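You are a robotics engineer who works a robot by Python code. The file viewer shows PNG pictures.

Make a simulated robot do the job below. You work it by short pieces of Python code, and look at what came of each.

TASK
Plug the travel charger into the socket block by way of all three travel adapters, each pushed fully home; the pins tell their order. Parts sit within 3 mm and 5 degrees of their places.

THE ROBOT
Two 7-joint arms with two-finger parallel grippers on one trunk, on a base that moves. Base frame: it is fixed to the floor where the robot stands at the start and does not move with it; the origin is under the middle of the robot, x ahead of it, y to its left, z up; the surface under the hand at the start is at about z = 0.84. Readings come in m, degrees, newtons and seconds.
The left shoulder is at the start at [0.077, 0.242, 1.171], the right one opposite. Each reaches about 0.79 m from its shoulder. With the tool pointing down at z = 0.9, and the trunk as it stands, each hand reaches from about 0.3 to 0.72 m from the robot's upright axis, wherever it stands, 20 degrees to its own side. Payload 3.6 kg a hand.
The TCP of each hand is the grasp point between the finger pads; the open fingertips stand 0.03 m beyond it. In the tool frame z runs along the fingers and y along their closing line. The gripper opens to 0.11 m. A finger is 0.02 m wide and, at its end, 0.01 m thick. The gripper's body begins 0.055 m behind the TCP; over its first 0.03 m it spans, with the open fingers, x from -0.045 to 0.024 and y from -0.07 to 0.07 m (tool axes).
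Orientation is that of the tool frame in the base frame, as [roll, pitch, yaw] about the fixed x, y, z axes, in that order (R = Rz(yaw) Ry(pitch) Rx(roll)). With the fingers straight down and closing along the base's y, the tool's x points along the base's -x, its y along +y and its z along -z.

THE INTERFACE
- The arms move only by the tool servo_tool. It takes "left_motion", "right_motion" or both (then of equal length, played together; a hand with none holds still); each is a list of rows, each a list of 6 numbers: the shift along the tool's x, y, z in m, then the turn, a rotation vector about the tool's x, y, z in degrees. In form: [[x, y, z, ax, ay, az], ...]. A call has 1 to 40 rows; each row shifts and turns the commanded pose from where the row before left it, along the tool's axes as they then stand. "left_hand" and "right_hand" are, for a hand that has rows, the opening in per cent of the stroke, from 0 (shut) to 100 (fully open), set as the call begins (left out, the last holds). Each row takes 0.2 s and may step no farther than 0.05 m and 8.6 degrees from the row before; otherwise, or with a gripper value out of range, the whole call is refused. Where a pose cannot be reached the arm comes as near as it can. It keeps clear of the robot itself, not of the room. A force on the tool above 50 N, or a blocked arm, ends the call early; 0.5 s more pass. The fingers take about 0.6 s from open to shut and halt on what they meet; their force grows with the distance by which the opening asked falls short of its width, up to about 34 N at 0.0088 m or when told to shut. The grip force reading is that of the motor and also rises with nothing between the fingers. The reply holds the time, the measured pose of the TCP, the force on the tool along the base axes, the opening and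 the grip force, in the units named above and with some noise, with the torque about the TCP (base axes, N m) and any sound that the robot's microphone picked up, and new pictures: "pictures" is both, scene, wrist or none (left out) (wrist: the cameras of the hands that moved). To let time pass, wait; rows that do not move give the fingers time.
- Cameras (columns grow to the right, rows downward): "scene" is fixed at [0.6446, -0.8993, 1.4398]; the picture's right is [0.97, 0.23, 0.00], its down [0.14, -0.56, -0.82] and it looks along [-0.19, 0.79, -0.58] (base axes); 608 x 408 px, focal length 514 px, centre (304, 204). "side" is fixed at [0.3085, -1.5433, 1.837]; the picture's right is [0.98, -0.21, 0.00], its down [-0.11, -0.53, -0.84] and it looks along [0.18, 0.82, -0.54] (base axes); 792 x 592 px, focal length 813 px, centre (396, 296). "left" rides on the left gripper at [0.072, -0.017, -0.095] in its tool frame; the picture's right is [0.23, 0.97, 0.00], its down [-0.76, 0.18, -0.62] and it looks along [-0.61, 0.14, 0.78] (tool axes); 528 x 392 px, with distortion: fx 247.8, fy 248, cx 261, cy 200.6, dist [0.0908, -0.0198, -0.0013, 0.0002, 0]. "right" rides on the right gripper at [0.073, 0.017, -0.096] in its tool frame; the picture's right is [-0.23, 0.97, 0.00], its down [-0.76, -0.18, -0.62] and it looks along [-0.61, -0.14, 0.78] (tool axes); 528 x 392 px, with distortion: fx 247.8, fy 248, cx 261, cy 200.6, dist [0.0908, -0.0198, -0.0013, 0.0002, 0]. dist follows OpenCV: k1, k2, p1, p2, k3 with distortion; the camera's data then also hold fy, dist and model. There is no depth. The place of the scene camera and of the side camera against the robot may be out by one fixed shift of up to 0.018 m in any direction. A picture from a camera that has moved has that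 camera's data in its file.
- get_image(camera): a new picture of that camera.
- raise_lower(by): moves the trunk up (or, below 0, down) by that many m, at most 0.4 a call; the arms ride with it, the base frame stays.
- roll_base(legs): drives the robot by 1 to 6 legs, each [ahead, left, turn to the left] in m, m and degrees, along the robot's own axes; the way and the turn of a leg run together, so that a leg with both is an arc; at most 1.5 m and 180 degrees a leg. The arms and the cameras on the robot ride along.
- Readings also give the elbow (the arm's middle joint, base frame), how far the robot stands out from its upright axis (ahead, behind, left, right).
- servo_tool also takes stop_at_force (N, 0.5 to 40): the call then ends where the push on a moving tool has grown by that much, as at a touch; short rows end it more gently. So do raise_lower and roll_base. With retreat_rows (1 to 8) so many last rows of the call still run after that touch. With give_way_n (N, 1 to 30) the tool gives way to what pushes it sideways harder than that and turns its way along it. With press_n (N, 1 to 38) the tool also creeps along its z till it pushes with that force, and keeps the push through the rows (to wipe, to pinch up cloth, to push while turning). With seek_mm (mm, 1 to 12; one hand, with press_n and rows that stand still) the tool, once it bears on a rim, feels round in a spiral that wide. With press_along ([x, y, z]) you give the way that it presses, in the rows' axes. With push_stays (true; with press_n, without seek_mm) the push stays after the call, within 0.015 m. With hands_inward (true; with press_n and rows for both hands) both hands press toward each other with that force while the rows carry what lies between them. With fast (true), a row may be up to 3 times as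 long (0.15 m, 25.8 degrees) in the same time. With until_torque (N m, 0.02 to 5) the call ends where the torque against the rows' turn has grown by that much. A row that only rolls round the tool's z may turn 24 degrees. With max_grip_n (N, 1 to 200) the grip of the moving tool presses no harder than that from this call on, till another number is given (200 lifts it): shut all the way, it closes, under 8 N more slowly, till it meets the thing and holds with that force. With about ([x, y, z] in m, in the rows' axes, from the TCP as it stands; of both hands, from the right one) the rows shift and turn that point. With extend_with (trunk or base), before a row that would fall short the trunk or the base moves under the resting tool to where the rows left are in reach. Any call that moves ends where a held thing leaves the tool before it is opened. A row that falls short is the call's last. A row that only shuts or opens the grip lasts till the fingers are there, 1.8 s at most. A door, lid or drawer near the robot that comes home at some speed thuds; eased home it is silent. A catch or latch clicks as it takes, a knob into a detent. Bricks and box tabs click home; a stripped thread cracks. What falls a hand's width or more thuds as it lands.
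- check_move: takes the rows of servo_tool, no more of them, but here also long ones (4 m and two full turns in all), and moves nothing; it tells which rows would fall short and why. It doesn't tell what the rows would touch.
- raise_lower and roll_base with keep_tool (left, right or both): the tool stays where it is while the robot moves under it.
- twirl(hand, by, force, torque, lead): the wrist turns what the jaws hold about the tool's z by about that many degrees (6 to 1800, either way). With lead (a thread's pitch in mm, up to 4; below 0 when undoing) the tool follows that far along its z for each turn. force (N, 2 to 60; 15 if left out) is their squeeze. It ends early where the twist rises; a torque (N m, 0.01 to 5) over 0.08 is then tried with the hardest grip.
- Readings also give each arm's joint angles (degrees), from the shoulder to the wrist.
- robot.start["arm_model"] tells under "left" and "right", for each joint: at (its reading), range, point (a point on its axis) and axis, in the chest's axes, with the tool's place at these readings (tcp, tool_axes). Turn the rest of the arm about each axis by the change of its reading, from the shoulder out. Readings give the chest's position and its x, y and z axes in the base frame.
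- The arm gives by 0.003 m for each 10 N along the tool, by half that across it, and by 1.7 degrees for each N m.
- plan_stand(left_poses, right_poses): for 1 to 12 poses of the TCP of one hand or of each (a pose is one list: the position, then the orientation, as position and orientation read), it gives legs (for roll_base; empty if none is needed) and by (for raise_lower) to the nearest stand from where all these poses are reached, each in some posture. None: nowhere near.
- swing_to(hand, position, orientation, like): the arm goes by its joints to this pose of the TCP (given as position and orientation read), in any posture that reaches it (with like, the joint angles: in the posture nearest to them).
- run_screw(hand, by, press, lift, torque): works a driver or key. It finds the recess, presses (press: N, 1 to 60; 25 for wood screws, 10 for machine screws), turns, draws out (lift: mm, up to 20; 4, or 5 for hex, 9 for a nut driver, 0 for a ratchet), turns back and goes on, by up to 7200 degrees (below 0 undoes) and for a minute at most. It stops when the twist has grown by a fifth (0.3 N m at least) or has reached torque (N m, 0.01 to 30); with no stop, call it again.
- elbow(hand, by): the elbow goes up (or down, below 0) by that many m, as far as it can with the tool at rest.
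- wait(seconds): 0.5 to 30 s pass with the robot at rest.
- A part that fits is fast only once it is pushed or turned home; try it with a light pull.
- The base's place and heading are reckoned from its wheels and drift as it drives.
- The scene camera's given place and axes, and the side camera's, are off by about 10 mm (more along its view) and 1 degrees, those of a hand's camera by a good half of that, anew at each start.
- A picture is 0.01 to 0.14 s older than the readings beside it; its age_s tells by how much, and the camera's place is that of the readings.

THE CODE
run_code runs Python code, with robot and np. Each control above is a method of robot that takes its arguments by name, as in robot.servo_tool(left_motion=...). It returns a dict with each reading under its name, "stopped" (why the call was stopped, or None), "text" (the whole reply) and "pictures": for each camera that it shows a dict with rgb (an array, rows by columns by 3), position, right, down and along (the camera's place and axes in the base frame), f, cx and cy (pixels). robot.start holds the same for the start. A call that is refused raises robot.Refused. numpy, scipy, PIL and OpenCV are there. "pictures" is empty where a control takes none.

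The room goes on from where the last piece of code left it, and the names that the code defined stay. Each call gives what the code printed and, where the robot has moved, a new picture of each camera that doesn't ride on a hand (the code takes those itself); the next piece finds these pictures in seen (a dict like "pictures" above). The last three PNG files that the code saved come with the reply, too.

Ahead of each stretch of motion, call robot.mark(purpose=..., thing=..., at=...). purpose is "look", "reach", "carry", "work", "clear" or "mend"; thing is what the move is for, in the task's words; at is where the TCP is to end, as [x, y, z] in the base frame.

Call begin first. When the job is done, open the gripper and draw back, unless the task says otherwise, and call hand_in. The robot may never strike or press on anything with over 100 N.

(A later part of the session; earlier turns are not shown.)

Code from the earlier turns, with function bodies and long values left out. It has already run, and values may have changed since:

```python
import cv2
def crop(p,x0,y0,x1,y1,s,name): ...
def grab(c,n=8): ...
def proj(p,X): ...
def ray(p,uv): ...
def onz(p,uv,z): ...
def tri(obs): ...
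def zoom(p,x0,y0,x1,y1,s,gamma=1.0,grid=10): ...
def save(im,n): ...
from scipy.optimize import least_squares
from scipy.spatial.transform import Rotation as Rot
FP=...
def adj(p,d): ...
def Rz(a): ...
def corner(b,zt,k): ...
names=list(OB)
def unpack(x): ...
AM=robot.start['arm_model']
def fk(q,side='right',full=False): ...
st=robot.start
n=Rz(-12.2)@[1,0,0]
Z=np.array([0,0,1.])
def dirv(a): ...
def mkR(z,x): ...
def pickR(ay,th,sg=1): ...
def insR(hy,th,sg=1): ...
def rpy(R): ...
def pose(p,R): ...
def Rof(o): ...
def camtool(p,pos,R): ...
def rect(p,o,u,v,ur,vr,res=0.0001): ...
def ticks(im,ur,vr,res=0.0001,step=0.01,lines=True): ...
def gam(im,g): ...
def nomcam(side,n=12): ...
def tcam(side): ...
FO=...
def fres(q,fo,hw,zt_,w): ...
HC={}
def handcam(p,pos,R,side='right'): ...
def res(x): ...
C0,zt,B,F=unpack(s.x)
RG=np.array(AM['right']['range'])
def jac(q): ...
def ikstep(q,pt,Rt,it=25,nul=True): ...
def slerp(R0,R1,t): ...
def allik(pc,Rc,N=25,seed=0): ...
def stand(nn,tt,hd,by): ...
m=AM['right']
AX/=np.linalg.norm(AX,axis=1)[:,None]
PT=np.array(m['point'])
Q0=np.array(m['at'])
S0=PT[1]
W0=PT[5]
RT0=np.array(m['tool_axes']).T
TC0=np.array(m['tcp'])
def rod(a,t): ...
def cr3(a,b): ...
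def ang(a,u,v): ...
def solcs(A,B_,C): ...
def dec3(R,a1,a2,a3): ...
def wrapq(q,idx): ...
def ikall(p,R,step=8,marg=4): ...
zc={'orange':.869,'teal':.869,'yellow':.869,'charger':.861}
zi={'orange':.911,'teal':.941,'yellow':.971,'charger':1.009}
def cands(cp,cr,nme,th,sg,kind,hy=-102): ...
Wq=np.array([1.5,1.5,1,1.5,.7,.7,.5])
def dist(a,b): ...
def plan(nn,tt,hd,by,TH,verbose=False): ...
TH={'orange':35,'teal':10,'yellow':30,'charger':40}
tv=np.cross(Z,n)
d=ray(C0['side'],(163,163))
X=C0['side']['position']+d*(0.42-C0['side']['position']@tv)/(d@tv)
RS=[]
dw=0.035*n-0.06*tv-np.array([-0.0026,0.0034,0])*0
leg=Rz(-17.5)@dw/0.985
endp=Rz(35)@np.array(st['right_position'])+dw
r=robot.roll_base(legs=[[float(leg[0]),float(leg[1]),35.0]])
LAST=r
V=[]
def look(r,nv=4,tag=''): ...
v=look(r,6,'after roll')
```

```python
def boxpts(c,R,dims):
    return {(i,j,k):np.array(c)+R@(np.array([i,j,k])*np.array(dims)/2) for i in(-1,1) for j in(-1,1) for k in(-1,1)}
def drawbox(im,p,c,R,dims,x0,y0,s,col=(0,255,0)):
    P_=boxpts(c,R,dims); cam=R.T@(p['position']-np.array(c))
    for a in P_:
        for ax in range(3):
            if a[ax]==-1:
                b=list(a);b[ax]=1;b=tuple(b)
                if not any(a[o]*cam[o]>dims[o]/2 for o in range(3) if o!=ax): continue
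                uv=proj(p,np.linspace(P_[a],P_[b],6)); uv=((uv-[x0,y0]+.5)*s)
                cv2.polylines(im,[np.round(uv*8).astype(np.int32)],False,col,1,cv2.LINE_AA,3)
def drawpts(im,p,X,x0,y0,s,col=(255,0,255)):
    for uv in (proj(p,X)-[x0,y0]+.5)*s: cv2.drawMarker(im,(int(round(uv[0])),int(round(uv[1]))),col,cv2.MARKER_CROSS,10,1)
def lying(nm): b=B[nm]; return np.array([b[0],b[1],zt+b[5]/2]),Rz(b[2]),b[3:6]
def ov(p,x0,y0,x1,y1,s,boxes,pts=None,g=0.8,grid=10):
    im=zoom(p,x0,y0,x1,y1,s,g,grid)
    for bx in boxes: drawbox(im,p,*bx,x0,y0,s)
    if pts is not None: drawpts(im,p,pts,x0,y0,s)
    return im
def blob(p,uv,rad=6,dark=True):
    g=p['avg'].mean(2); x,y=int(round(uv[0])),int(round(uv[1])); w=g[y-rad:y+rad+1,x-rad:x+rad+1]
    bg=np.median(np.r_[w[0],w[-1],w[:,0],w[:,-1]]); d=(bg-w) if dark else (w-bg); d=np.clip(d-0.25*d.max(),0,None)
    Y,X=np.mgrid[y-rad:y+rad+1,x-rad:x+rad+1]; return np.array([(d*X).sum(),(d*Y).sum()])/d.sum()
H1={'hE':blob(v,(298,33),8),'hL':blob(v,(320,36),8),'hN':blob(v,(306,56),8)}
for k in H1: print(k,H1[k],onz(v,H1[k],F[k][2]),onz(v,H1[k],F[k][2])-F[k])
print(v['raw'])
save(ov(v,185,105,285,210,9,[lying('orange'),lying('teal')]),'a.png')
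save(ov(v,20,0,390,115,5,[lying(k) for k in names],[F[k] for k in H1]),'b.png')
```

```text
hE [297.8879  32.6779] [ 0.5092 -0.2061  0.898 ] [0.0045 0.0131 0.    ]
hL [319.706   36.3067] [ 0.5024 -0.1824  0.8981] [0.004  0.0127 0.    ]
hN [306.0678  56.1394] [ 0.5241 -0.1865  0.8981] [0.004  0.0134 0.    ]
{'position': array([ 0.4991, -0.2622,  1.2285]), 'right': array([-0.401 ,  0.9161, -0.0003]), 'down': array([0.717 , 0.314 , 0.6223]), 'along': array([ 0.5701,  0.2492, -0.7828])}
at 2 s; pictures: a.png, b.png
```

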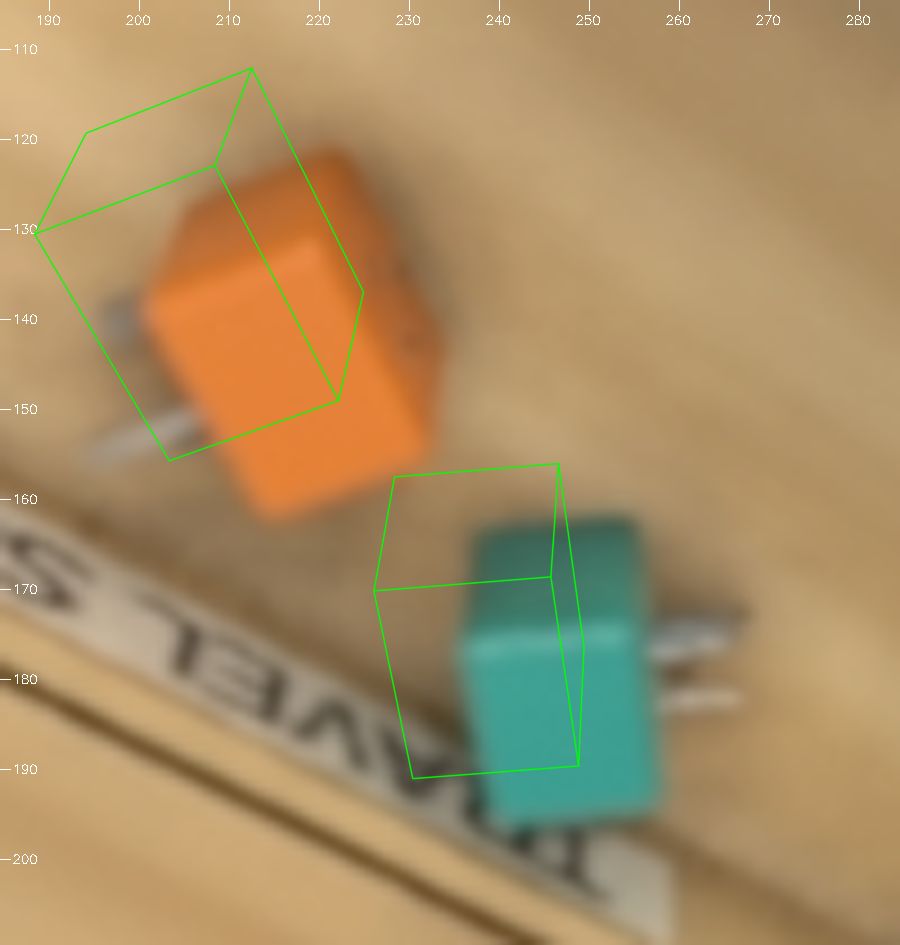

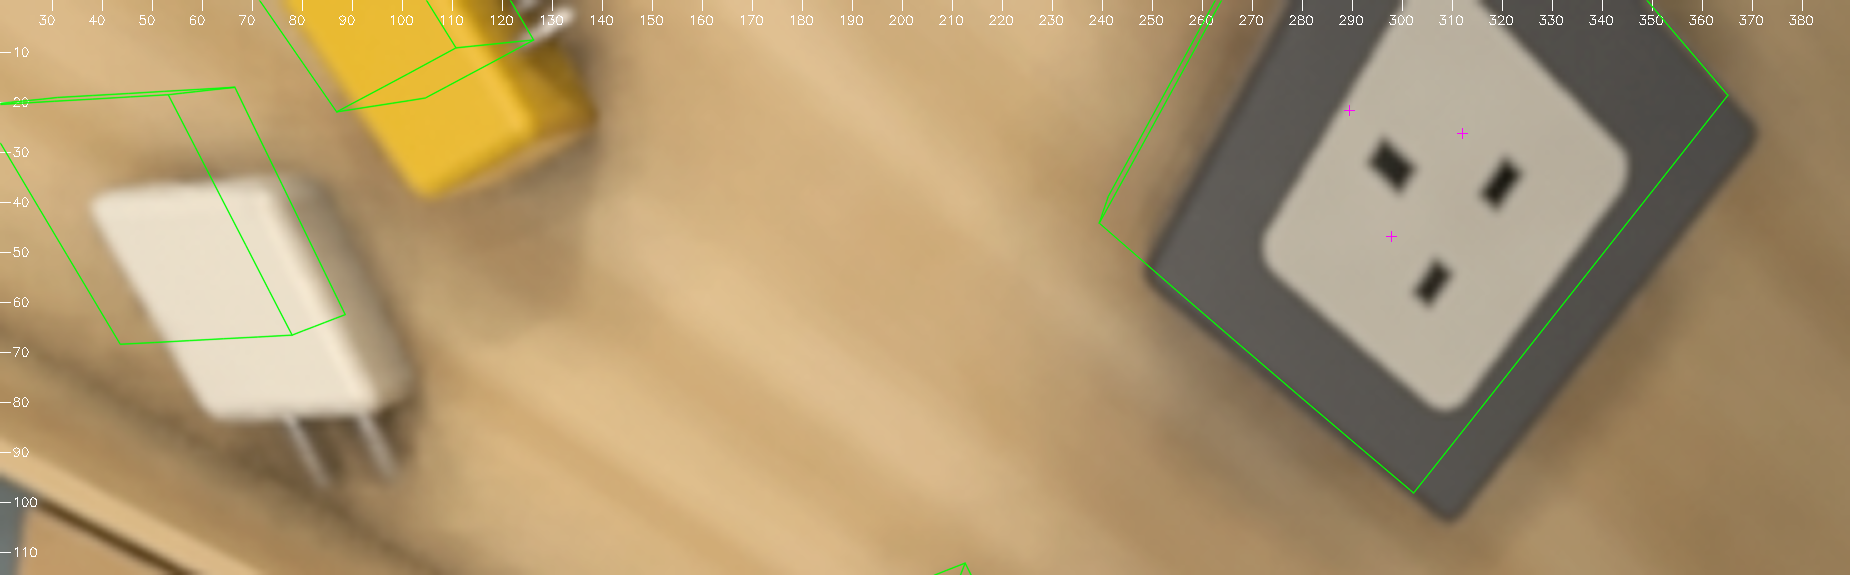

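```python
from scipy.ndimage import map_coordinates, gaussian_filter1d
def sil_edges(cam,c,R,dims,rr):
    h=np.array(dims)/2-rr; e=R.T@(cam-c); out=[]
    for ax in range(3):
        o1,o2=[o for o in range(3) if o!=ax]
        for s1 in(-1,1):
            for s2 in(-1,1):
                f1=s1*e[o1]>h[o1]+rr; f2=s2*e[o2]>h[o2]+rr
                if f1!=f2: out.append((ax,o1,s1,o2,s2))
    return out
def edge_geo(cam,c,R,dims,rr,ed,t):
    ax,o1,s1,o2,s2=ed; h=np.array(dims)/2-rr
    l=np.zeros((len(t),3)); l[:,o1]=s1*h[o1]; l[:,o2]=s2*h[o2]; l[:,ax]=t*h[ax]
    X=c+l@R.T; d=R[:,ax]; nn=np.cross(d,X[0]-cam); nn/=np.linalg.norm(nn)
    if nn@(s1*R[:,o1]*h[o1]+s2*R[:,o2]*h[o2])<0: nn=-nn
    return X+rr*nn,d,nn
def rays(p,uv):
    uv=np.asarray(uv,float).reshape(-1,2)
    if 'dist' in p:
        K=np.array([[p['f'],0,p['cx']],[0,p['fy'],p['cy']],[0,0,1]]); xy=cv2.undistortPoints(uv[:,None],K,np.array(p['dist']))[:,0]
    else: xy=(uv-[p['cx'],p['cy']])/p['f']
    d=np.c_[xy,np.ones(len(xy))]; return d/np.linalg.norm(d,axis=1)[:,None]
def camR(p): return np.c_[p['right'],p['down'],p['along']]
def measure(p,c,R,dims,rr,w=2.5,K=7,mask=None,skip=None,thr=6):
    M=[]; img=p['avg']
    for ed in sil_edges(p['position'],c,R,dims,rr):
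        if skip and skip(ed): continue
        t=np.linspace(-.8,.8,K); X,d,nn=edge_geo(p['position'],c,R,dims,rr,ed,t)
        if ((X-p['position'])@p['along']).min()<0.02: continue
        uv=proj(p,X); tg=proj(p,X+1e-4*d)-uv; tg/=np.linalg.norm(tg,axis=1)[:,None]; nm=np.c_[tg[:,1],-tg[:,0]]
        nm*=np.sign(((proj(p,X+1e-4*nn)-uv)*nm).sum(1))[:,None]
        if np.linalg.norm(uv[0]-uv[-1])<4: continue
        ss=np.arange(-w-2,w+2.01,0.25); G=[]
        for k in range(K):
            if not(4<uv[k,0]<img.shape[1]-5 and 4<uv[k,1]<img.shape[0]-5): continue
            if mask is not None and mask[int(round(uv[k,1])),int(round(uv[k,0]))]: continue
            pts=uv[k]+ss[:,None,None]*nm[k]+np.array([-1,0,1])[None,:,None]*tg[k]
            pr=np.stack([map_coordinates(img[...,ch],[pts[...,1],pts[...,0]],order=1,mode='nearest').mean(1) for ch in range(3)],1)
            g=gaussian_filter1d(pr,2.5,axis=0,order=1,mode='nearest')*4; gm=g.mean(1,keepdims=True); g=np.linalg.norm(np.c_[0.6*gm,g-gm],axis=1)
            i=8+np.argmax(g[8:-8])
            if i in(8,len(g)-9) or g[i]<thr*0.5: continue
            off=ss[i]+0.25*0.5*(g[i-1]-g[i+1])/(g[i-1]-2*g[i]+g[i+1]); G.append(uv[k]+off*nm[k])
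        if len(G)>=2: M.append((ed,np.array(G),rays(p,G)))
    return M
def edge_res(p,c,R,dims,rr,M):
    out=[];CRm=camR(p);h=np.array(dims)/2-rr
    for (ax,o1,s1,o2,s2),uv,dl in M:
        d=dl@CRm.T; off=s1*R[:,o1]*h[o1]+s2*R[:,o2]*h[o2]; A=c+off-p['position']; nn=np.cross(d,R[:,ax]); nn/=np.linalg.norm(nn,axis=1)[:,None]; nn*=np.sign(nn@off)[:,None]
        out.append((-(nn@A)-rr)/np.linalg.norm(A)*p['f'])
    return out
def fingermask(w):
    m=np.zeros((392,528),np.uint8); h=HC['right']
    for sy in(-1,1):
        for z0,z1,th in((-0.05,0.006,0.0155),(0,0.031,0.0102)):
            X=[[x,sy*(w/2+t),z] for x in(-.0102,.0102) for t in(-0.0003,th) for z in np.linspace(z0,z1,5)]
            cv2.fillConvexPoly(m,cv2.convexHull(np.round(proj(h,np.array(X))).astype(np.int32)),1)
    cv2.fillPoly(m,[np.array([[0,280],[45,273],[250,240],[445,211],[528,260],[528,392],[0,392]])],1)
    return cv2.dilate(m,np.ones((7,7),np.uint8))>0
# coarse 2D transform old->new frame
obs=[(F[k],H1[k]) for k in H1]+[(corner(B['orange'],zt,k),uv) for k,uv in {'--t':(219.5,131),'+-t':(200,138),'++t':(214,163.5),'-+t':(233,156),'--b':(222.5,120)}.items()]+[(corner(B['teal'],zt,k),uv) for k,uv in {'-+t':(235.5,176),'++t':(255.5,174.5),'+-t':(258.5,195),'--t':(239.5,197),'++b':(255.5,161.5)}.items()]+[(corner(B['charger'],zt,k),uv) for k,uv in {'--t':(37,39),'+-t':(62,84),'++t':(94,82.5)}.items()]+[(corner(B['yellow'],zt,'--t'),(104,40))]
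T2=lambda x,X: Rz(x[2])@X+[x[0],x[1],x[3]]
s=least_squares(lambda x:np.concatenate([proj(v,T2(x,X))[0]-uv for X,uv in obs]),np.zeros(4)); T0=s.x; print(T0,np.round(s.fun,1))
def xf(p,x):
    q=dict(p);q['position']=T2(x,p['position'])
    for k in['right','down','along']:q[k]=Rz(x[2])@p[k]
    return q
Bold=dict(B);ztold=zt;Fold=dict(F)
B={k:np.r_[T2(T0,np.r_[b[:2],0])[:2],b[2]+T0[2],b[3:]] for k,b in Bold.items()}; zt=ztold+T0[3]; F={k:T2(T0,X) for k,X in Fold.items()}
C1={k:xf(C0[k],T0) for k in C0}
print(zt,B)
def showM(im,M,x0,y0,s):
    for ed,uv,_ in M:
        for u in (uv-[x0,y0]+.5)*s: cv2.circle(im,(int(u[0]),int(u[1])),2,(255,0,0),-1)
im=ov(v,20,0,390,210,5,[lying(k) for k in names],[F[k] for k in H1])
for k in names: showM(im,measure(v,*lying(k),0.002,mask=fingermask(.11)),20,0,5)
save(im,'a.png')
im=ov(C1['scene'],260,185,490,405,5,[lying(k) for k in names],[F[k] for k in H1])
for k in names: showM(im,measure(C1['scene'],*lying(k),0.002),260,185,5)
save(im,'b.png')
```

```text
[-0.0007  0.001   1.4346 -0.0009] [ 0.2  0.3  0.4  0.2  0.3  0.2 -0.4  0.3 -0.3  1.1  0.1 -0.7 -0.7 -0.1 -0.3  0.1  0.6  0.1 -0.2 -0.3 -0.2 -0.6  0.8 -0.9 -0.1 -0.1 -1.1  1.2  0.2  0.   0.6
 -1.2  0.  -0.2]
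0.8518167215536506 {'block': array([  0.5123,  -0.1898, -10.5832,   0.0971,   0.0969,   0.0423]), 'yellow': array([  0.5815,  -0.4021, 137.2533,   0.0311,   0.0417,   0.0405]), 'orange': array([  0.6786,  -0.246 , -43.4848,   0.0314,   0.0419,   0.0417]), 'teal': array([  0.7237,  -0.1776, 120.8371,   0.0314,   0.0413,   0.0408]), 'charger': array([ 0.6553, -0.4418, 30.6117,  0.0456,  0.0411,  0.025 ])}
at 2 s; pictures: a.png, b.png
```

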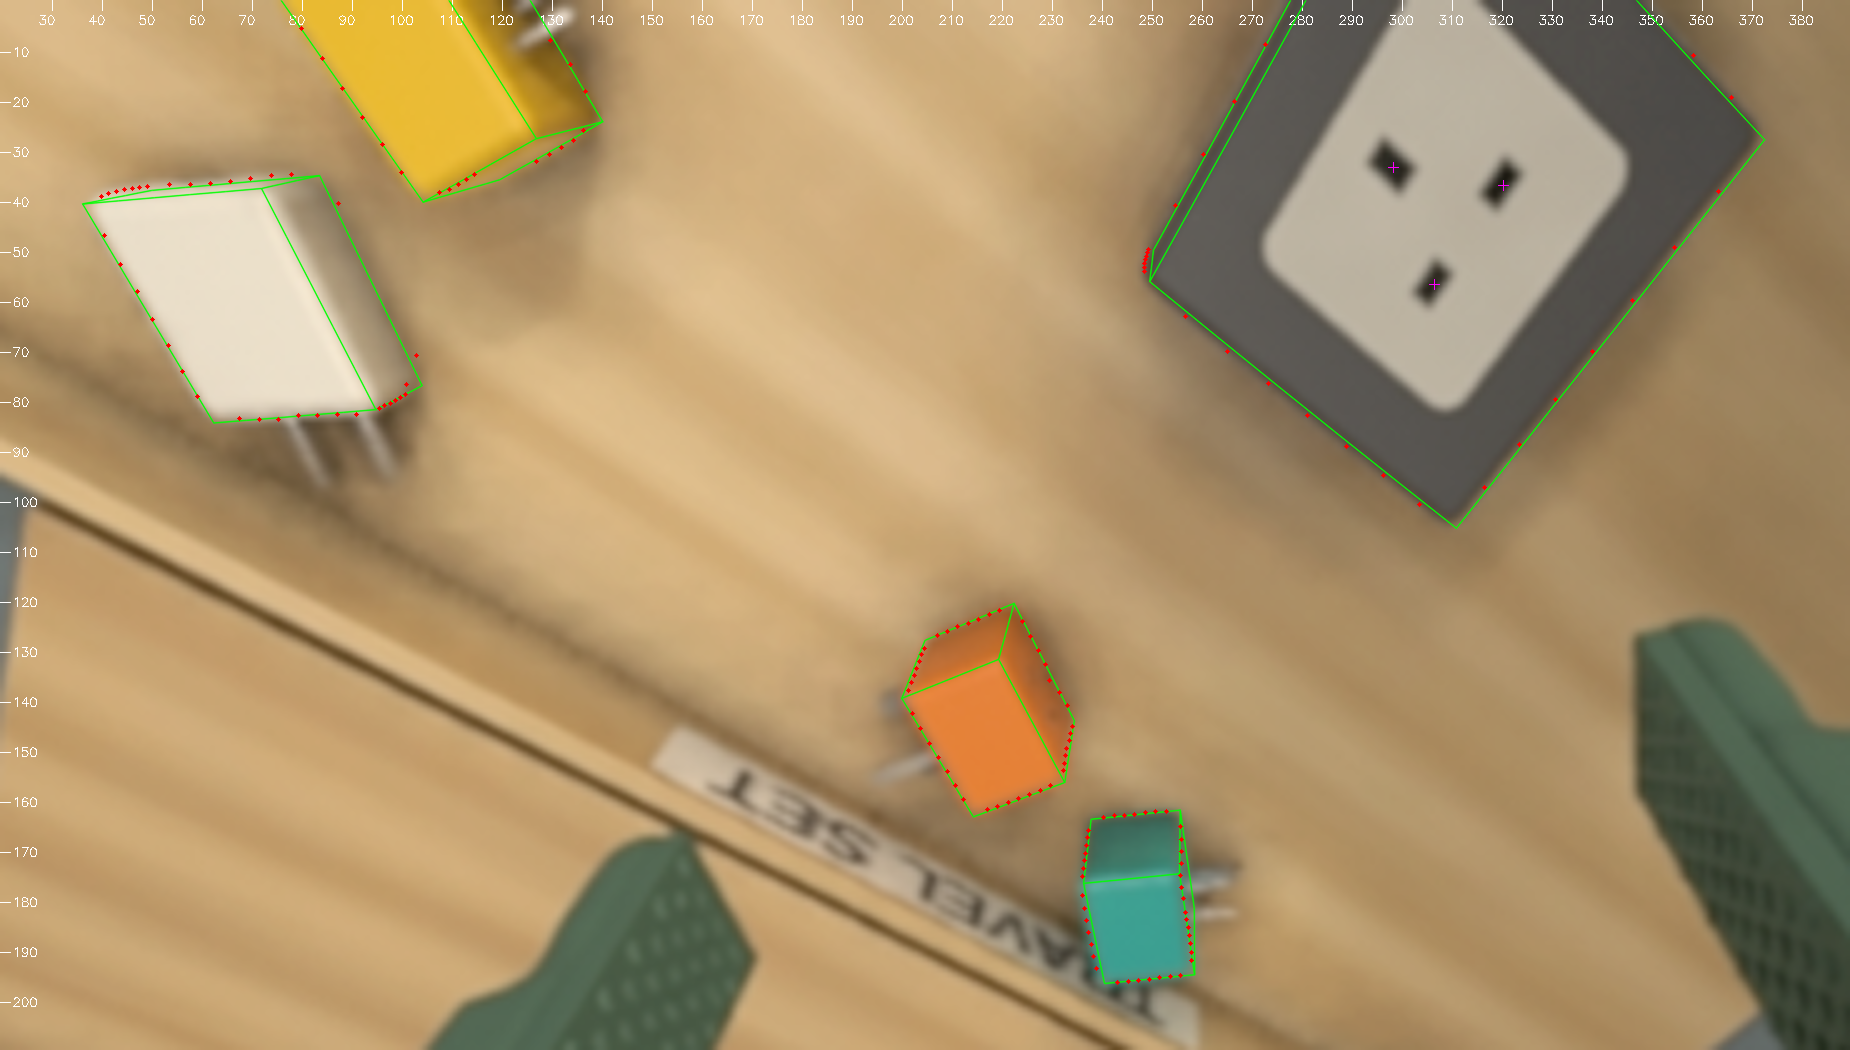

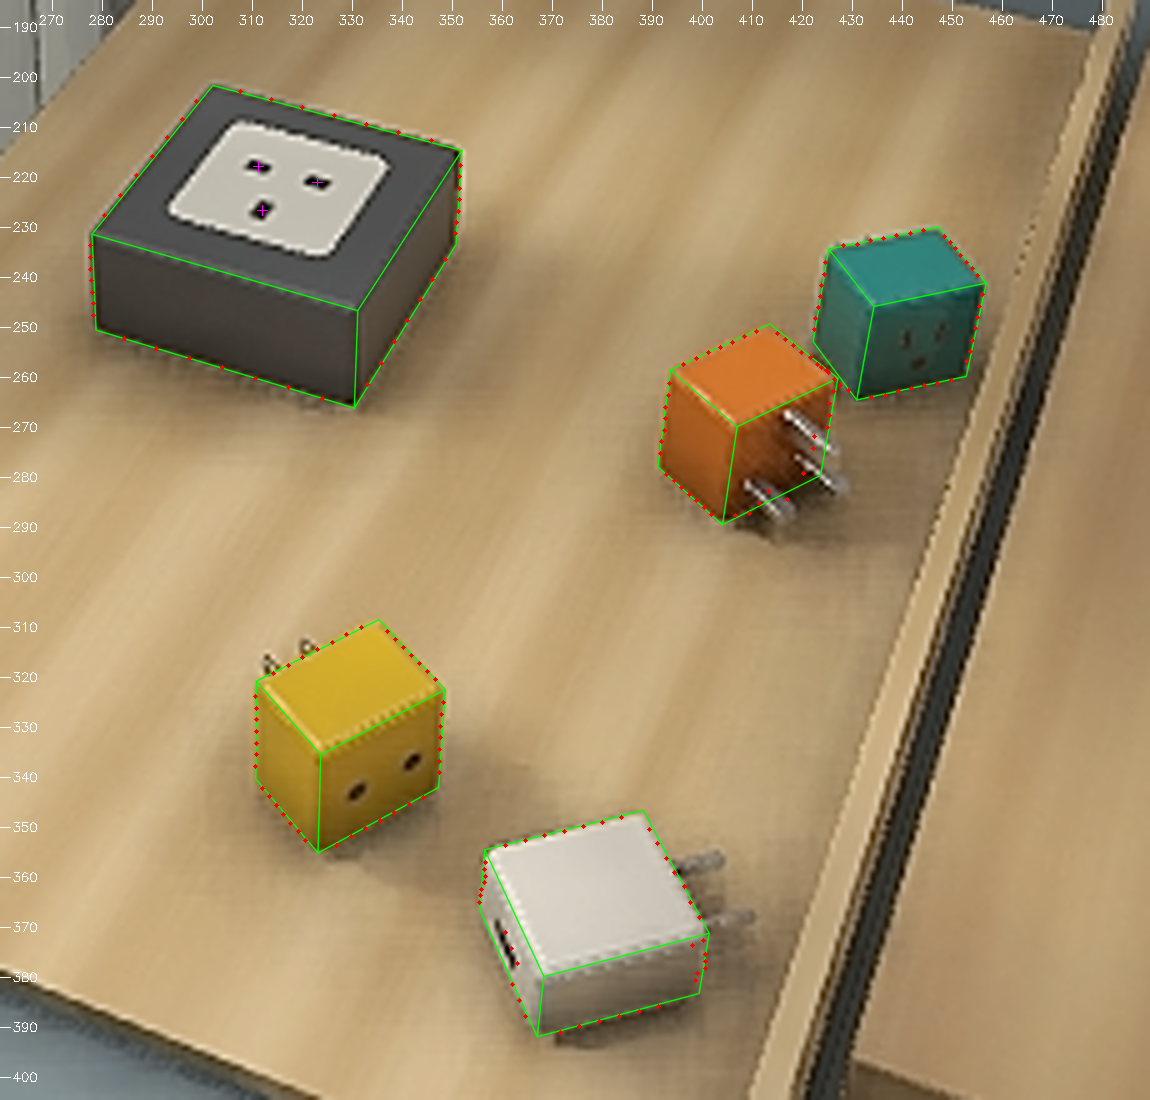

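```python
HC0=dict(HC)
PAR={'he':np.zeros(6),'fing':np.array([.0096,.03]),'scene':np.zeros(6),'side':np.zeros(6),'left':np.zeros(6),'right':np.zeros(6),'zt':np.array([zt]),
 'dA':np.array([.032,.042,.042,.002]),'dC':np.array([.046,.042,.026,.002]),'dB':np.array([.098,.098,.044,.002]),'holes':np.array([0,.0061,0.0111,0.0222,0.0005])}
for k in names: PAR[k]=np.array(B[k][:3])
def dimsof(k,Pm): return Pm['dB' if k=='block' else 'dC' if k=='charger' else 'dA']
def objpose(k,Pm):
    d=dimsof(k,Pm); return np.r_[Pm[k][:2],Pm['zt'][0]+d[2]/2],Rz(Pm[k][2]),d[:3],d[3]
def holepts(Pm):
    h=Pm['holes'];c,R,d,_=objpose('block',Pm); z=d[2]/2+h[4]
    return {'hL':c+R@[h[0]-h[2],h[1],z],'hN':c+R@[h[0]+h[2],h[1],z],'hE':c+R@[h[0],h[1]-h[3],z]}
def getcam(key,Pm):
    if isinstance(key,str): return adj(C1[key],Pm[key])
    vv=V[key]; h=adj(HC0['right'],Pm['he']); d=Pm.get(('v',key),np.zeros(6)); R=Rot.from_rotvec(d[3:]).as_matrix()@vv['tR']; q=dict(vv); q['position']=vv['tp']+d[:3]+R@h['position']
    for k in['right','down','along']: q[k]=R@h[k]
    return q
VIS={'scene':names,'side':names,'right':['block','yellow','charger'],'left':['block','yellow','teal','charger'],0:names}
HOL={c:{k:np.array(FP[k][c]) for k in('hL','hN','hE')} for c in('scene','side','right')}; HOL[0]=H1
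for c in ('scene','side','right'): HOL[c]={k:blob(C1[c],uv,4 if c!='right' else 6) for k,uv in HOL[c].items()}
MASK={'right':fingermask(.11),0:fingermask(.11)}
ml=np.zeros((392,528),np.uint8); cv2.fillPoly(ml,[np.array([[146,129],[171,131],[171,168],[133,230],[528,286],[528,392],[0,392],[0,172],[35,215],[108,152],[130,150]])],1); MASK['left']=ml>0
EM={}
def remeasure(keys=None,w=2.5):
    for key in (keys or VIS):
        for k in VIS[key]: EM[key,k]=measure(getcam(key,PAR),*objpose(k,PAR),mask=MASK.get(key),w=w)
def bundle():
    for key in VIS:
        if not isinstance(key,str): PAR.setdefault(('v',key),np.zeros(6))
    ks=list(PAR); ix=np.cumsum([0]+[len(PAR[k]) for k in ks])
    un=lambda x:{k:x[ix[i]:ix[i+1]] for i,k in enumerate(ks)}
    def f(x):
        Pm=un(x);r=[];Cm={key:getcam(key,Pm) for key in VIS};O={k:objpose(k,Pm) for k in names};hp=holepts(Pm)
        for (key,k),M in EM.items():
            for e,mm in zip(edge_res(Cm[key],*O[k],M),M):
                bottom=(mm[0][3]==2 and mm[0][4]==-1); e=e/0.5
                r.append(np.sign(e)*np.sqrt(np.log1p(e*e))*(0.4 if bottom else 0.8))
        for key in HOL:
            for k,uv in HOL[key].items(): r.append((proj(Cm[key],hp[k])[0]-uv)/0.25)
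        r.append(fres(adj(HC0['right'],Pm['he']),FO['right'],*Pm['fing'],0.1102)); r.append((Pm['fing']-[.01,.03])/[.0005,.001]); r.append(Pm['he']/([.005]*3+[.01]*3))
        for c in('scene','side'): r.append(Pm[c]/0.015)
        for c in('left','right'): r.append(Pm[c]/([.002]*3+[.006]*3))
        for key in VIS:
            if not isinstance(key,str): r.append(Pm['v',key]/([.0007]*3+[.002]*3))
        r.append([(Pm[k][3]-.002)/.001 for k in('dA','dB','dC')]); r.append((Pm['holes'][2:]-[.0111,.0222,0.0003])/[.0002,.0003,.001])
        return np.concatenate(r)
    x=np.concatenate([PAR[k] for k in ks]); sc=np.concatenate([[.001,.001,1] if k in names else [.001]*len(PAR[k]) for k in ks])
    s=least_squares(f,x,x_scale=sc,max_nfev=15); PAR.update(un(s.x)); SD=un(np.sqrt(np.diag(np.linalg.inv(s.jac.T@s.jac))))
    print('rms',np.sqrt(np.mean(s.fun**2)),len(s.fun)); return SD
for it in range(2): remeasure(); SD=bundle()
for k in PAR: print(k,PAR[k],SD[k])
c,R,d,_=objpose('orange',PAR); ur=(-.03,.03)
ims=[ticks(gam(rect(getcam(0,PAR),c-R[:,0]*d[0]/2,-R[:,1],-Z,ur,ur),0.8),ur,ur)]
ims.append(ticks(gam(rect(getcam('scene',PAR),c+R[:,0]*d[0]/2,R[:,1],-Z,ur,ur),0.8),ur,ur))
c,R,d,_=objpose('teal',PAR); ims.append(ticks(gam(rect(getcam('scene',PAR),c-R[:,0]*d[0]/2,-R[:,1],-Z,ur,ur),0.6),ur,ur))
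save(np.hstack(ims),'a.png')
```

```text
rms 0.3035613472178618 823
rms 0.30131670916323594 821
he [-0.0001 -0.0001 -0.0003 -0.0004  0.0011 -0.0007] [0.0003 0.0003 0.001  0.0016 0.003  0.002 ]
fing [0.0096 0.0301] [0.0001 0.0009]
scene [-0.0038  0.002   0.0041 -0.0048 -0.0039 -0.002 ] [0.0033 0.0036 0.0033 0.0033 0.0038 0.0027]
side [-0.0036  0.0013  0.0025 -0.0015 -0.0013 -0.0017] [0.0059 0.0072 0.0059 0.0029 0.0039 0.0029]
left [-0.0002 -0.0007 -0.0002 -0.0013 -0.0004  0.0004] [0.0016 0.0016 0.0016 0.0033 0.0033 0.0027]
right [-0.0003 -0.0004  0.0002  0.0001  0.0005 -0.    ] [0.0016 0.0016 0.0014 0.0033 0.0038 0.0031]
zt [0.8518] [0.0025]
dA [0.0318 0.0419 0.0424 0.0019] [0.0005 0.0005 0.0006 0.0008]
dC [0.0464 0.0424 0.0259 0.0023] [0.0006 0.0009 0.0008 0.0009]
dB [0.0987 0.0979 0.0446 0.0024] [0.0007 0.0008 0.0009 0.0008]
holes [-0.0002  0.0071  0.0111  0.0222  0.001 ] [0.0002 0.0003 0.0001 0.0002 0.0005]
block [  0.5119  -0.1912 -10.5547] [0.001  0.001  0.2663]
yellow [  0.5807  -0.4026 137.144 ] [0.0012 0.0012 0.8971]
orange [  0.6782  -0.2459 -43.992 ] [0.0016 0.001  1.0326]
teal [  0.7234  -0.1789 119.6   ] [0.0019 0.0011 0.9342]
charger [ 0.6547 -0.4416 29.7844] [0.0016 0.0014 0.7762]
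('v', 0) [ 0.0001  0.0001 -0.     -0.0004  0.0003 -0.0002] [0.0007 0.0007 0.0007 0.0019 0.0019 0.0018]
at 2 s; pictures: a.png
```

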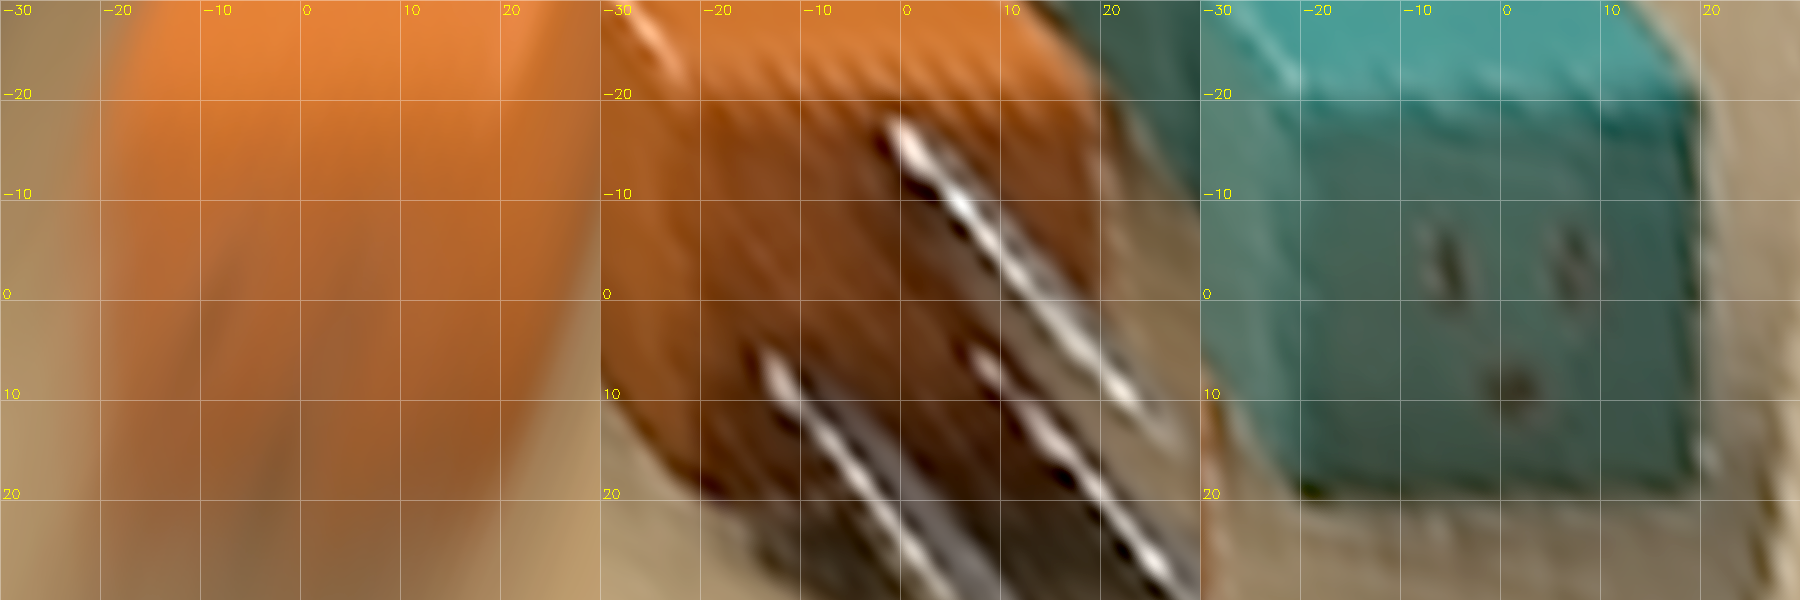

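```python
def cur(r=None):
    r=r or LAST; return np.array(r['right_position']),Rof(r['right_orientation'])
def torows(p0,R0,poses):
    rows=[]
    for p,R in poses:
        rows.append([float(x) for x in np.r_[R0.T@(p-p0),np.degrees(Rot.from_matrix(R0.T@R).as_rotvec())]]); p0,R0=p,R
    return rows
def bez(Pts,t):
    Pts=[np.array(p,float) for p in Pts]
    while len(Pts)>1: Pts=[(1-t)*a+t*b for a,b in zip(Pts[:-1],Pts[1:])]
    return Pts[0]
def timed(fn,vmax=0.04,wmax=8.0,ramp=2.0):
    ts=np.linspace(0,1,301); Q=[fn(t) for t in ts]
    ds=[max(np.linalg.norm(b[0]-a[0])/vmax,np.degrees(Rot.from_matrix(a[1].T@b[1]).magnitude())/wmax,1e-9) for a,b in zip(Q[:-1],Q[1:])]
    S=np.r_[0,np.cumsum(ds)]; N=1
    while True:
        k=np.arange(N)+.5; w=np.minimum(1,np.minimum(k,N-k)/ramp)
        if w.sum()>=S[-1]: break
        N+=1
    return [fn(t) for t in np.interp(np.cumsum(w)/w.sum()*S[-1],S,ts)]
def sm(t,a=0,b=1): t=np.clip((t-a)/(b-a),0,1); return t*t*(3-2*t)
def lin(t,a=0,b=1): return float(np.clip((t-a)/(b-a),0,1))
def rotpath(R0,R1,extra=0):
    # swing of z on the shortest arc, roll about z chosen with extra full turns
    c=np.cross(R0[:,2],R1[:,2]); an=np.arctan2(np.linalg.norm(c),R0[:,2]@R1[:,2]); rv=c/max(np.linalg.norm(c),1e-9)*an
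    D=(Rot.from_rotvec(rv).as_matrix()@R0).T@R1; ro=np.degrees(np.arctan2(D[1,0],D[0,0]))+360*extra
    return (lambda t,u=None: Rot.from_rotvec(rv*t).as_matrix()@R0@Rz(ro*(t if u is None else u))),ro
def simpath(poses,r=None):
    r=r or LAST; cp=np.array(r['chest position']);cr=np.array(r['chest axes']).T; q=np.array(r['right_joint angles'])
    for i,(p,R) in enumerate(poses):
        q,e,pts=ikstep(q,cr.T@(p-cp),cr.T@R)
        if i%3==2 or i==len(poses)-1 or e>1e-3: print(i,np.round(q),round(e,4),np.round(cp+cr@pts[3],2))
def grasp(nm,th,sg,af,zf):
    c,R,d,_=objpose(nm,PAR); Rg=pickR(PAR[nm][2],th,sg); return c+af*R[:,0]+zf*Z-0.03*Rg[:,2],Rg
pg,Rg=grasp('orange',35,1,0.004,-0.009)
p0,R0=cur(); pre=pg-0.06*Rg[:,2]; rp,ro=rotpath(R0,Rg); print(ro,pg,pre)
poses=timed(lambda t:(bez([p0,pre-0.06*Rg[:,2],pre],t),rp(t)))
rows=torows(p0,R0,poses); print(len(rows))
print(robot.check_move(right_motion=rows)['text']); simpath(poses)
```

```text
-99.2768647766194 [ 0.6687 -0.2367  0.8886] [ 0.644  -0.2128  0.9377]
16
every row is in reach
2 [102. -18.  70. 118.  34. 128.  19.] 0.0 [0.43 0.03 1.19]
5 [ 87. -21.  67. 121.  51. 124.   6.] 0.0043 [0.41 0.03 1.12]
6 [ 81. -21.  63. 121.  55. 125.   0.] 0.0038 [0.41 0.03 1.09]
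7 [ 75. -21.  60. 121.  59. 126.  -4.] 0.0012 [0.4  0.03 1.06]
8 [ 69. -21.  57. 121.  63. 127.  -8.] 0.0 [0.39 0.02 1.03]
11 [ 52. -16.  46. 120.  76. 128. -18.] 0.0 [ 0.37 -0.03  0.96]
14 [ 40. -11.  38. 119.  86. 126. -25.] 0.0 [ 0.35 -0.07  0.92]
15 [ 39. -10.  37. 119.  86. 126. -26.] 0.0 [ 0.35 -0.08  0.91]
at 2 s; pictures: scene, side
```

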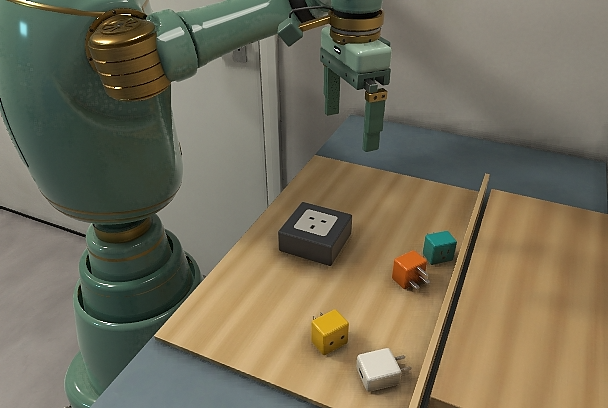

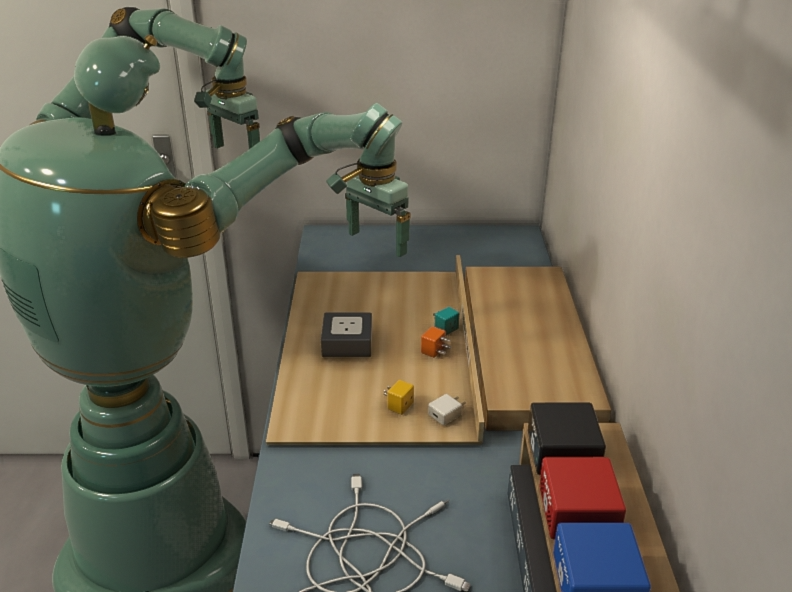

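```python
n=dirv(-10.6); tv=np.cross(Z,n)
def chest(r=None): r=r or LAST; return np.array(r['chest position']),np.array(r['chest axes']).T
def sols(p,R,step=8,marg=6):
    cp,cr=chest(); return [(q,cp+cr@E) for q,E in ikall(cr.T@(p-cp),cr.T@R,step,marg)]
def show(p,R,step=15):
    for q,e in sols(p,R,step):
        if q[5]>0 and e[2]>0.92: print('  ',np.round(q),np.round(e,2),'n=%.2f'%(e@n))
HY=-100.6
zi={'orange':.913,'teal':.945,'yellow':.977,'charger':1.016}
def insp(nm,th,sg,up=0.03):
    R=insR(HY,th,sg); return np.r_[PAR['block'][:2],zi[nm]+up]-0.021*R[:,2],R
for th in (35,25):
    p,R=grasp('orange',th,1,.004,-.009); print('pre',th); show(p-0.06*R[:,2],R); print('grasp'); show(p,R); print('ins'); show(*insp('orange',th,1))
p,R=grasp('orange',25,-1,.004,-.009); print('minus grasp'); show(p,R); print('ins'); show(*insp('orange',25,-1))
```

```text
pre 35
   [130. -12. 140. 119. 109.   8. -41.] [ 0.42 -0.01  1.31] n=0.42
   [ -30.  134.   -0.  119. -129.   69.  124.] [ 0.49 -0.3   1.32] n=0.54
   [ -31.  122.    9.  119. -139.   85.  113.] [ 0.49 -0.34  1.28] n=0.55
   [ -40.  110.   25.  119. -151.  101.  101.] [ 0.49 -0.38  1.23] n=0.55
   [ 26.  66. -18. 119. 153. 150.  43.] [ 0.45 -0.4   1.05] n=0.52
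   [ 44. -16.  43. 119.  87. 115. -25.] [ 0.34 -0.05  0.93] n=0.35
grasp
   [113. -13. 130. 111. 108.  21. -38.] [0.44 0.01 1.23] n=0.43
   [121.  -5. 141. 111. 139.   9. -71.] [ 0.46 -0.03  1.27] n=0.46
   [ -39.  129.    2.  111. -134.   66.  125.] [ 0.51 -0.31  1.28] n=0.55
   [ -42.  117.   13.  111. -143.   80.  113.] [ 0.5  -0.35  1.24] n=0.56
   [ -55.  107.   34.  111. -154.   94.  100.] [ 0.49 -0.39  1.19] n=0.55
   [ 14.  51.  -2. 111. 143. 140.  34.] [ 0.41 -0.38  0.98] n=0.47
   [ 15.  39.   7. 111. 127. 145.  16.] [ 0.39 -0.34  0.94] n=0.45
   [ 42. -13.  49. 111.  99. 104. -17.] [ 0.35 -0.06  0.92] n=0.35
ins
   [109.  14. 117. 129.  30. 155. -72.] [ 0.52 -0.11  1.21] n=0.54
   [121.  20. 121. 129.  45. 127. -52.] [ 0.52 -0.16  1.26] n=0.54
   [133.  27. 124. 129.  51. 106. -40.] [ 0.51 -0.21  1.31] n=0.54
   [146.  35. 125. 129.  54.  88. -30.] [ 0.49 -0.26  1.34] n=0.53
   [-21. 138. -56. 129.  53.  71. -20.] [ 0.46 -0.32  1.35] n=0.51
   [159.  42. 124. 129.  53.  71. -20.] [ 0.46 -0.32  1.35] n=0.51
   [ -5. 131. -60. 129.  48.  55.  -9.] [ 0.43 -0.38  1.35] n=0.49
   [ 14. 125. -68. 129.  38.  41.   7.] [ 0.39 -0.43  1.33] n=0.46
   [ 37. 122. -79. 129.  16.  32.  31.] [ 0.35 -0.47  1.3 ] n=0.43
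   [ 62. 121. -94. 129. -17.  29.  64.] [ 0.31 -0.5   1.25] n=0.40
   [  87.  123. -107.  129.  -48.   36.   89.] [ 0.28 -0.52  1.19] n=0.37
   [ 108.  128. -117.  129.  -70.   49.  101.] [ 0.25 -0.52  1.13] n=0.34
   [ 125.  135. -122.  129.  -86.   63.  105.] [ 0.23 -0.51  1.07] n=0.32
   [-55.  45.  58. 129. -86.  63. 105.] [ 0.23 -0.51  1.07] n=0.32
   [-41.  38.  55. 129. -99.  80. 105.] [ 0.22 -0.48  1.01] n=0.31
   [ -28.   31.   55.  129. -112.   97.  100.] [ 0.22 -0.44  0.96] n=0.30
pre 25
   [122. -15. 125. 115.  77.  37. -23.] [0.43 0.01 1.27] n=0.42
   [131.  -8. 135. 115.  69.  22. -14.] [ 0.44 -0.03  1.32] n=0.44
   [ -23.  133.   -6.  115. -111.   58.  111.] [ 0.48 -0.32  1.33] n=0.53
   [ -22.  121.    2.  115. -123.   73.  104.] [ 0.48 -0.36  1.29] n=0.53
   [ -26.  109.   14.  115. -134.   89.   95.] [ 0.47 -0.4   1.24] n=0.54
   [ -53.   98.   50.  115. -148.  105.   83.] [ 0.47 -0.42  1.19] n=0.54
   [ 127.   82. -130.  115. -148.  105.   83.] [ 0.47 -0.42  1.19] n=0.54
   [ 42.   0.  37. 115.  75. 153. -46.] [ 0.39 -0.11  0.92] n=0.40
   [ 50.  -9.  46. 115.  79. 133. -40.] [ 0.39 -0.06  0.95] n=0.39
   [ 60. -17.  57. 115.  81. 116. -37.] [ 0.39 -0.01  0.99] n=0.38
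grasp
   [104. -15. 115. 108.  88.  48. -29.] [0.44 0.02 1.18] n=0.43
   [114.  -9. 127. 108.  86.  34. -28.] [ 0.46 -0.01  1.23] n=0.45
   [123.  -1. 137. 108.  82.  19. -24.] [ 0.47 -0.05  1.28] n=0.47
   [ -36.  140.  -11.  108. -108.   40.  122.] [ 0.5  -0.27  1.32] n=0.54
   [ -34.  128.   -3.  108. -117.   54.  114.] [ 0.5  -0.32  1.29] n=0.55
   [ -35.  117.    7.  108. -128.   69.  105.] [ 0.49 -0.36  1.25] n=0.55
   [ -44.  105.   25.  108. -139.   83.   95.] [ 0.48 -0.4   1.21] n=0.54
   [  88.   82.  -98.  108. -151.   98.   83.] [ 0.47 -0.42  1.15] n=0.54
   [ 15.  54.   1. 108. 158. 138.  34.] [ 0.42 -0.39  0.99] n=0.48
   [ 17.  42.  10. 108. 137. 149.  13.] [ 0.4  -0.35  0.95] n=0.46
   [ 46.  -8.  51. 108.  94. 120. -28.] [ 0.38 -0.08  0.93] n=0.39
   [ 56. -14.  63. 108.  92. 106. -29.] [ 0.39 -0.03  0.97] n=0.39
ins
   [116.  25. 125. 125.  32. 145. -68.] [ 0.53 -0.18  1.23] n=0.56
   [128.  33. 127. 125.  43. 121. -51.] [ 0.52 -0.23  1.27] n=0.56
   [-40. 139. -53. 125.  47. 101. -39.] [ 0.5  -0.28  1.3 ] n=0.55
   [140.  41. 127. 125.  47. 101. -39.] [ 0.5  -0.28  1.3 ] n=0.55
   [-25. 132. -55. 125.  47.  84. -28.] [ 0.47 -0.34  1.32] n=0.53
   [155.  48. 125. 125.  47.  84. -28.] [ 0.47 -0.34  1.32] n=0.53
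   [ -8. 125. -61. 125.  44.  68. -16.] [ 0.44 -0.39  1.32] n=0.50
   [ 14. 120. -72. 125.  36.  54.  -3.] [ 0.4  -0.44  1.3 ] n=0.47
   [ 41. 118. -88. 125.  22.  43.  16.] [ 0.35 -0.48  1.27] n=0.44
   [  68.  119. -104.  125.   -1.   38.   40.] [ 0.31 -0.51  1.23] n=0.40
   [  91.  123. -116.  125.  -29.   39.   65.] [ 0.27 -0.52  1.18] n=0.36
   [ 110.  130. -123.  125.  -53.   47.   82.] [ 0.24 -0.52  1.12] n=0.33
   [ 125.  137. -127.  125.  -72.   60.   91.] [ 0.22 -0.51  1.06] n=0.31
   [-55.  43.  53. 125. -72.  60.  91.] [ 0.22 -0.51  1.06] n=0.31
   [-42.  35.  53. 125. -87.  74.  95.] [ 0.21 -0.48  1.  ] n=0.29
   [ -30.   27.   54.  125. -101.   90.   93.] [ 0.2  -0.44  0.95] n=0.28
minus grasp
   [104. -15. 115. 108.  88.  48. 151.] [0.44 0.02 1.18] n=0.43
   [114.  -9. 127. 108.  86.  34. 152.] [ 0.46 -0.01  1.23] n=0.45
   [123.  -1. 137. 108.  82.  19. 155.] [ 0.47 -0.05  1.28] n=0.47
   [ -36.  140.  -11.  108. -108.   40.  -58.] [ 0.5  -0.27  1.32] n=0.54
   [ -34.  128.   -3.  108. -117.   54.  -66.] [ 0.5  -0.32  1.29] n=0.55
   [ -35.  117.    7.  108. -128.   69.  -75.] [ 0.49 -0.36  1.25] n=0.55
   [ -44.  105.   25.  108. -139.   83.  -85.] [ 0.48 -0.4   1.21] n=0.54
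   [  88.   82.  -98.  108. -151.   98.  -97.] [ 0.47 -0.42  1.15] n=0.54
   [  15.   54.    1.  108.  158.  138. -146.] [ 0.42 -0.39  0.99] n=0.48
   [ 46.  -8.  51. 108.  94. 120. 152.] [ 0.38 -0.08  0.93] n=0.39
   [ 56. -14.  63. 108.  92. 106. 151.] [ 0.39 -0.03  0.97] n=0.39
ins
   [116.  25. 125. 125.  32. 145. 112.] [ 0.53 -0.18  1.23] n=0.56
   [128.  33. 127. 125.  43. 121. 129.] [ 0.52 -0.23  1.27] n=0.56
   [-40. 139. -53. 125.  47. 101. 141.] [ 0.5  -0.28  1.3 ] n=0.55
   [140.  41. 127. 125.  47. 101. 141.] [ 0.5  -0.28  1.3 ] n=0.55
   [-25. 132. -55. 125.  47.  84. 152.] [ 0.47 -0.34  1.32] n=0.53
   [155.  48. 125. 125.  47.  84. 152.] [ 0.47 -0.34  1.32] n=0.53
   [ -8. 125. -61. 125.  44.  68. 163.] [ 0.44 -0.39  1.32] n=0.50
   [  41.  118.  -88.  125.   22.   43. -164.] [ 0.35 -0.48  1.27] n=0.44
   [  68.  119. -104.  125.   -1.   38. -140.] [ 0.31 -0.51  1.23] n=0.40
   [  91.  123. -116.  125.  -29.   39. -115.] [ 0.27 -0.52  1.18] n=0.36
   [ 110.  130. -123.  125.  -53.   47.  -98.] [ 0.24 -0.52  1.12] n=0.33
   [ 125.  137. -127.  125.  -72.   60.  -89.] [ 0.22 -0.51  1.06] n=0.31
   [-55.  43.  53. 125. -72.  60. -89.] [ 0.22 -0.51  1.06] n=0.31
   [-42.  35.  53. 125. -87.  74. -85.] [ 0.21 -0.48  1.  ] n=0.29
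   [ -30.   27.   54.  125. -101.   90.  -87.] [ 0.2  -0.44  0.95] n=0.28
at 2 s; pictures: none, as the robot has not moved
```

```python
def simswing(q0,q1,N=8,held=None):
    cp,cr=chest()
    for t in np.linspace(0,1,N+1):
        p,R,pts,_=fk((1-t)*np.array(q0)+t*np.array(q1),full=True); p=cp+cr@p;R=cr@R
        print('%.2f'%t,'tip',np.round(p+0.03*R[:,2],3),'z',np.round(R[:,2],2),'cam',np.round(p+R@[0.095,0.02,-0.105],3),'elb',np.round(cp+cr@pts[3],2),'wr',np.round(cp+cr@pts[5],2))
def nearest(p,R,like,marg=8):
    S=sols(p,R,3,marg); return min(S,key=lambda s:np.linalg.norm((s[0]-like)*Wq))[0]
THO=28
pg,Rg=grasp('orange',THO,1,0.0035,-0.010); pre=pg-0.06*Rg[:,2]
q1=nearest(pre,Rg,[124,-12,129,116,80,29,-22]); print(q1); simswing(LAST['right_joint angles'],q1)
```

```text
[125.3386 -14.268  130.5922 116.307   80.5037  26.3299 -21.9106]
0.00 tip [ 0.567 -0.232  1.104] z [-0. -0. -1.] cam [ 0.479 -0.273  1.239] elb [0.44 0.01 1.22] wr [ 0.57 -0.23  1.32]
0.12 tip [ 0.566 -0.248  1.076] z [-0.05 -0.03 -1.  ] cam [ 0.499 -0.307  1.217] elb [0.44 0.01 1.23] wr [ 0.58 -0.24  1.3 ]
0.25 tip [ 0.571 -0.26   1.047] z [-0.06 -0.07 -1.  ] cam [ 0.526 -0.331  1.191] elb [0.44 0.01 1.24] wr [ 0.59 -0.24  1.27]
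0.38 tip [ 0.583 -0.269  1.018] z [-0.04 -0.12 -0.99] cam [ 0.556 -0.343  1.165] elb [0.44 0.   1.25] wr [ 0.59 -0.24  1.24]
0.50 tip [ 0.599 -0.271  0.991] z [ 0.01 -0.17 -0.99] cam [ 0.586 -0.344  1.14 ] elb [0.44 0.   1.26] wr [ 0.6  -0.23  1.21]
0.62 tip [ 0.616 -0.268  0.965] z [ 0.09 -0.21 -0.97] cam [ 0.613 -0.334  1.118] elb [0.44 0.   1.26] wr [ 0.6  -0.22  1.18]
0.75 tip [ 0.634 -0.259  0.944] z [ 0.17 -0.25 -0.95] cam [ 0.636 -0.315  1.1  ] elb [0.43 0.   1.27] wr [ 0.6  -0.2   1.15]
0.88 tip [ 0.649 -0.245  0.927] z [ 0.26 -0.28 -0.92] cam [ 0.652 -0.289  1.088] elb [0.43 0.   1.28] wr [ 0.59 -0.18  1.13]
1.00 tip [ 0.661 -0.229  0.916] z [ 0.34 -0.33 -0.88] cam [ 0.661 -0.257  1.08 ] elb [0.42 0.   1.29] wr [ 0.59 -0.16  1.11]
at 2 s; pictures: none, as the robot has not moved
```

```python
def fl(x): return [float(a) for a in x]
def brief(r):
    print('t',r['clock'],'stop',r['stopped'],'pos',r['right_position'],'ori',r['right_orientation'],'F',r['right_ft_force'],'T',r['right_torque'],'w',r['right_width'],'g',r['right_grasp_force']); print('q',r['right_joint angles'],'elb',r['right_elbow'],'chest',r['chest position'],r['robot x, y, heading'])
    for l in r['text'].split('\n'):
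        if not l.startswith(('left_','right_','clock','trunk travel','robot x','stands out','chest')): print('>>',l)
def err(p,R,r=None):
    a,b=cur(r); print('pose err mm',np.round((a-p)*1000,1),'deg',np.round(np.degrees(Rot.from_matrix(b@R.T).as_rotvec()),2))
robot.mark(purpose='reach',thing='orange travel adapter',at=fl(pg))
LAST=robot.swing_to(hand='right',position=fl(pre),orientation=fl(rpy(Rg)),like=fl(q1)); brief(LAST); err(pre,Rg)
v=look(LAST,6,'pre orange'); print(camtool(v['raw'],v['tp'],v['tR']))
save(ov(getcam(1,PAR),0,0,528,300,3,[objpose(k,PAR)[:3] for k in ['orange','teal']],grid=50),'a.png')
```

```text
t 5.0 stop None pos [0.65, -0.219, 0.9428] ori [-180.0, -28.1, -44.1] F [0.1, -0.7, 0.9] T [0.0, 0.04, 0.0] w 0.1101 g 0.0
q [126.4, -13.8, 131.1, 116.4, 79.5, 25.4, -21.0] elb [0.4253, -0.0005, 1.2911] chest [0.0687, -0.031, 1.1715] [0.0191, -0.0672, 36.7]
pose err mm [-0.4 -0.   0.3] deg [-0.07 -0.07 -0.11]
{'position': array([ 0.0725,  0.0153, -0.0952]), 'right': array([-0.2284,  0.9735, -0.0006]), 'down': array([-0.7614, -0.179 , -0.623 ]), 'along': array([-0.6066, -0.1419,  0.7822])}
at 5 s; pictures: scene, side, a.png
```

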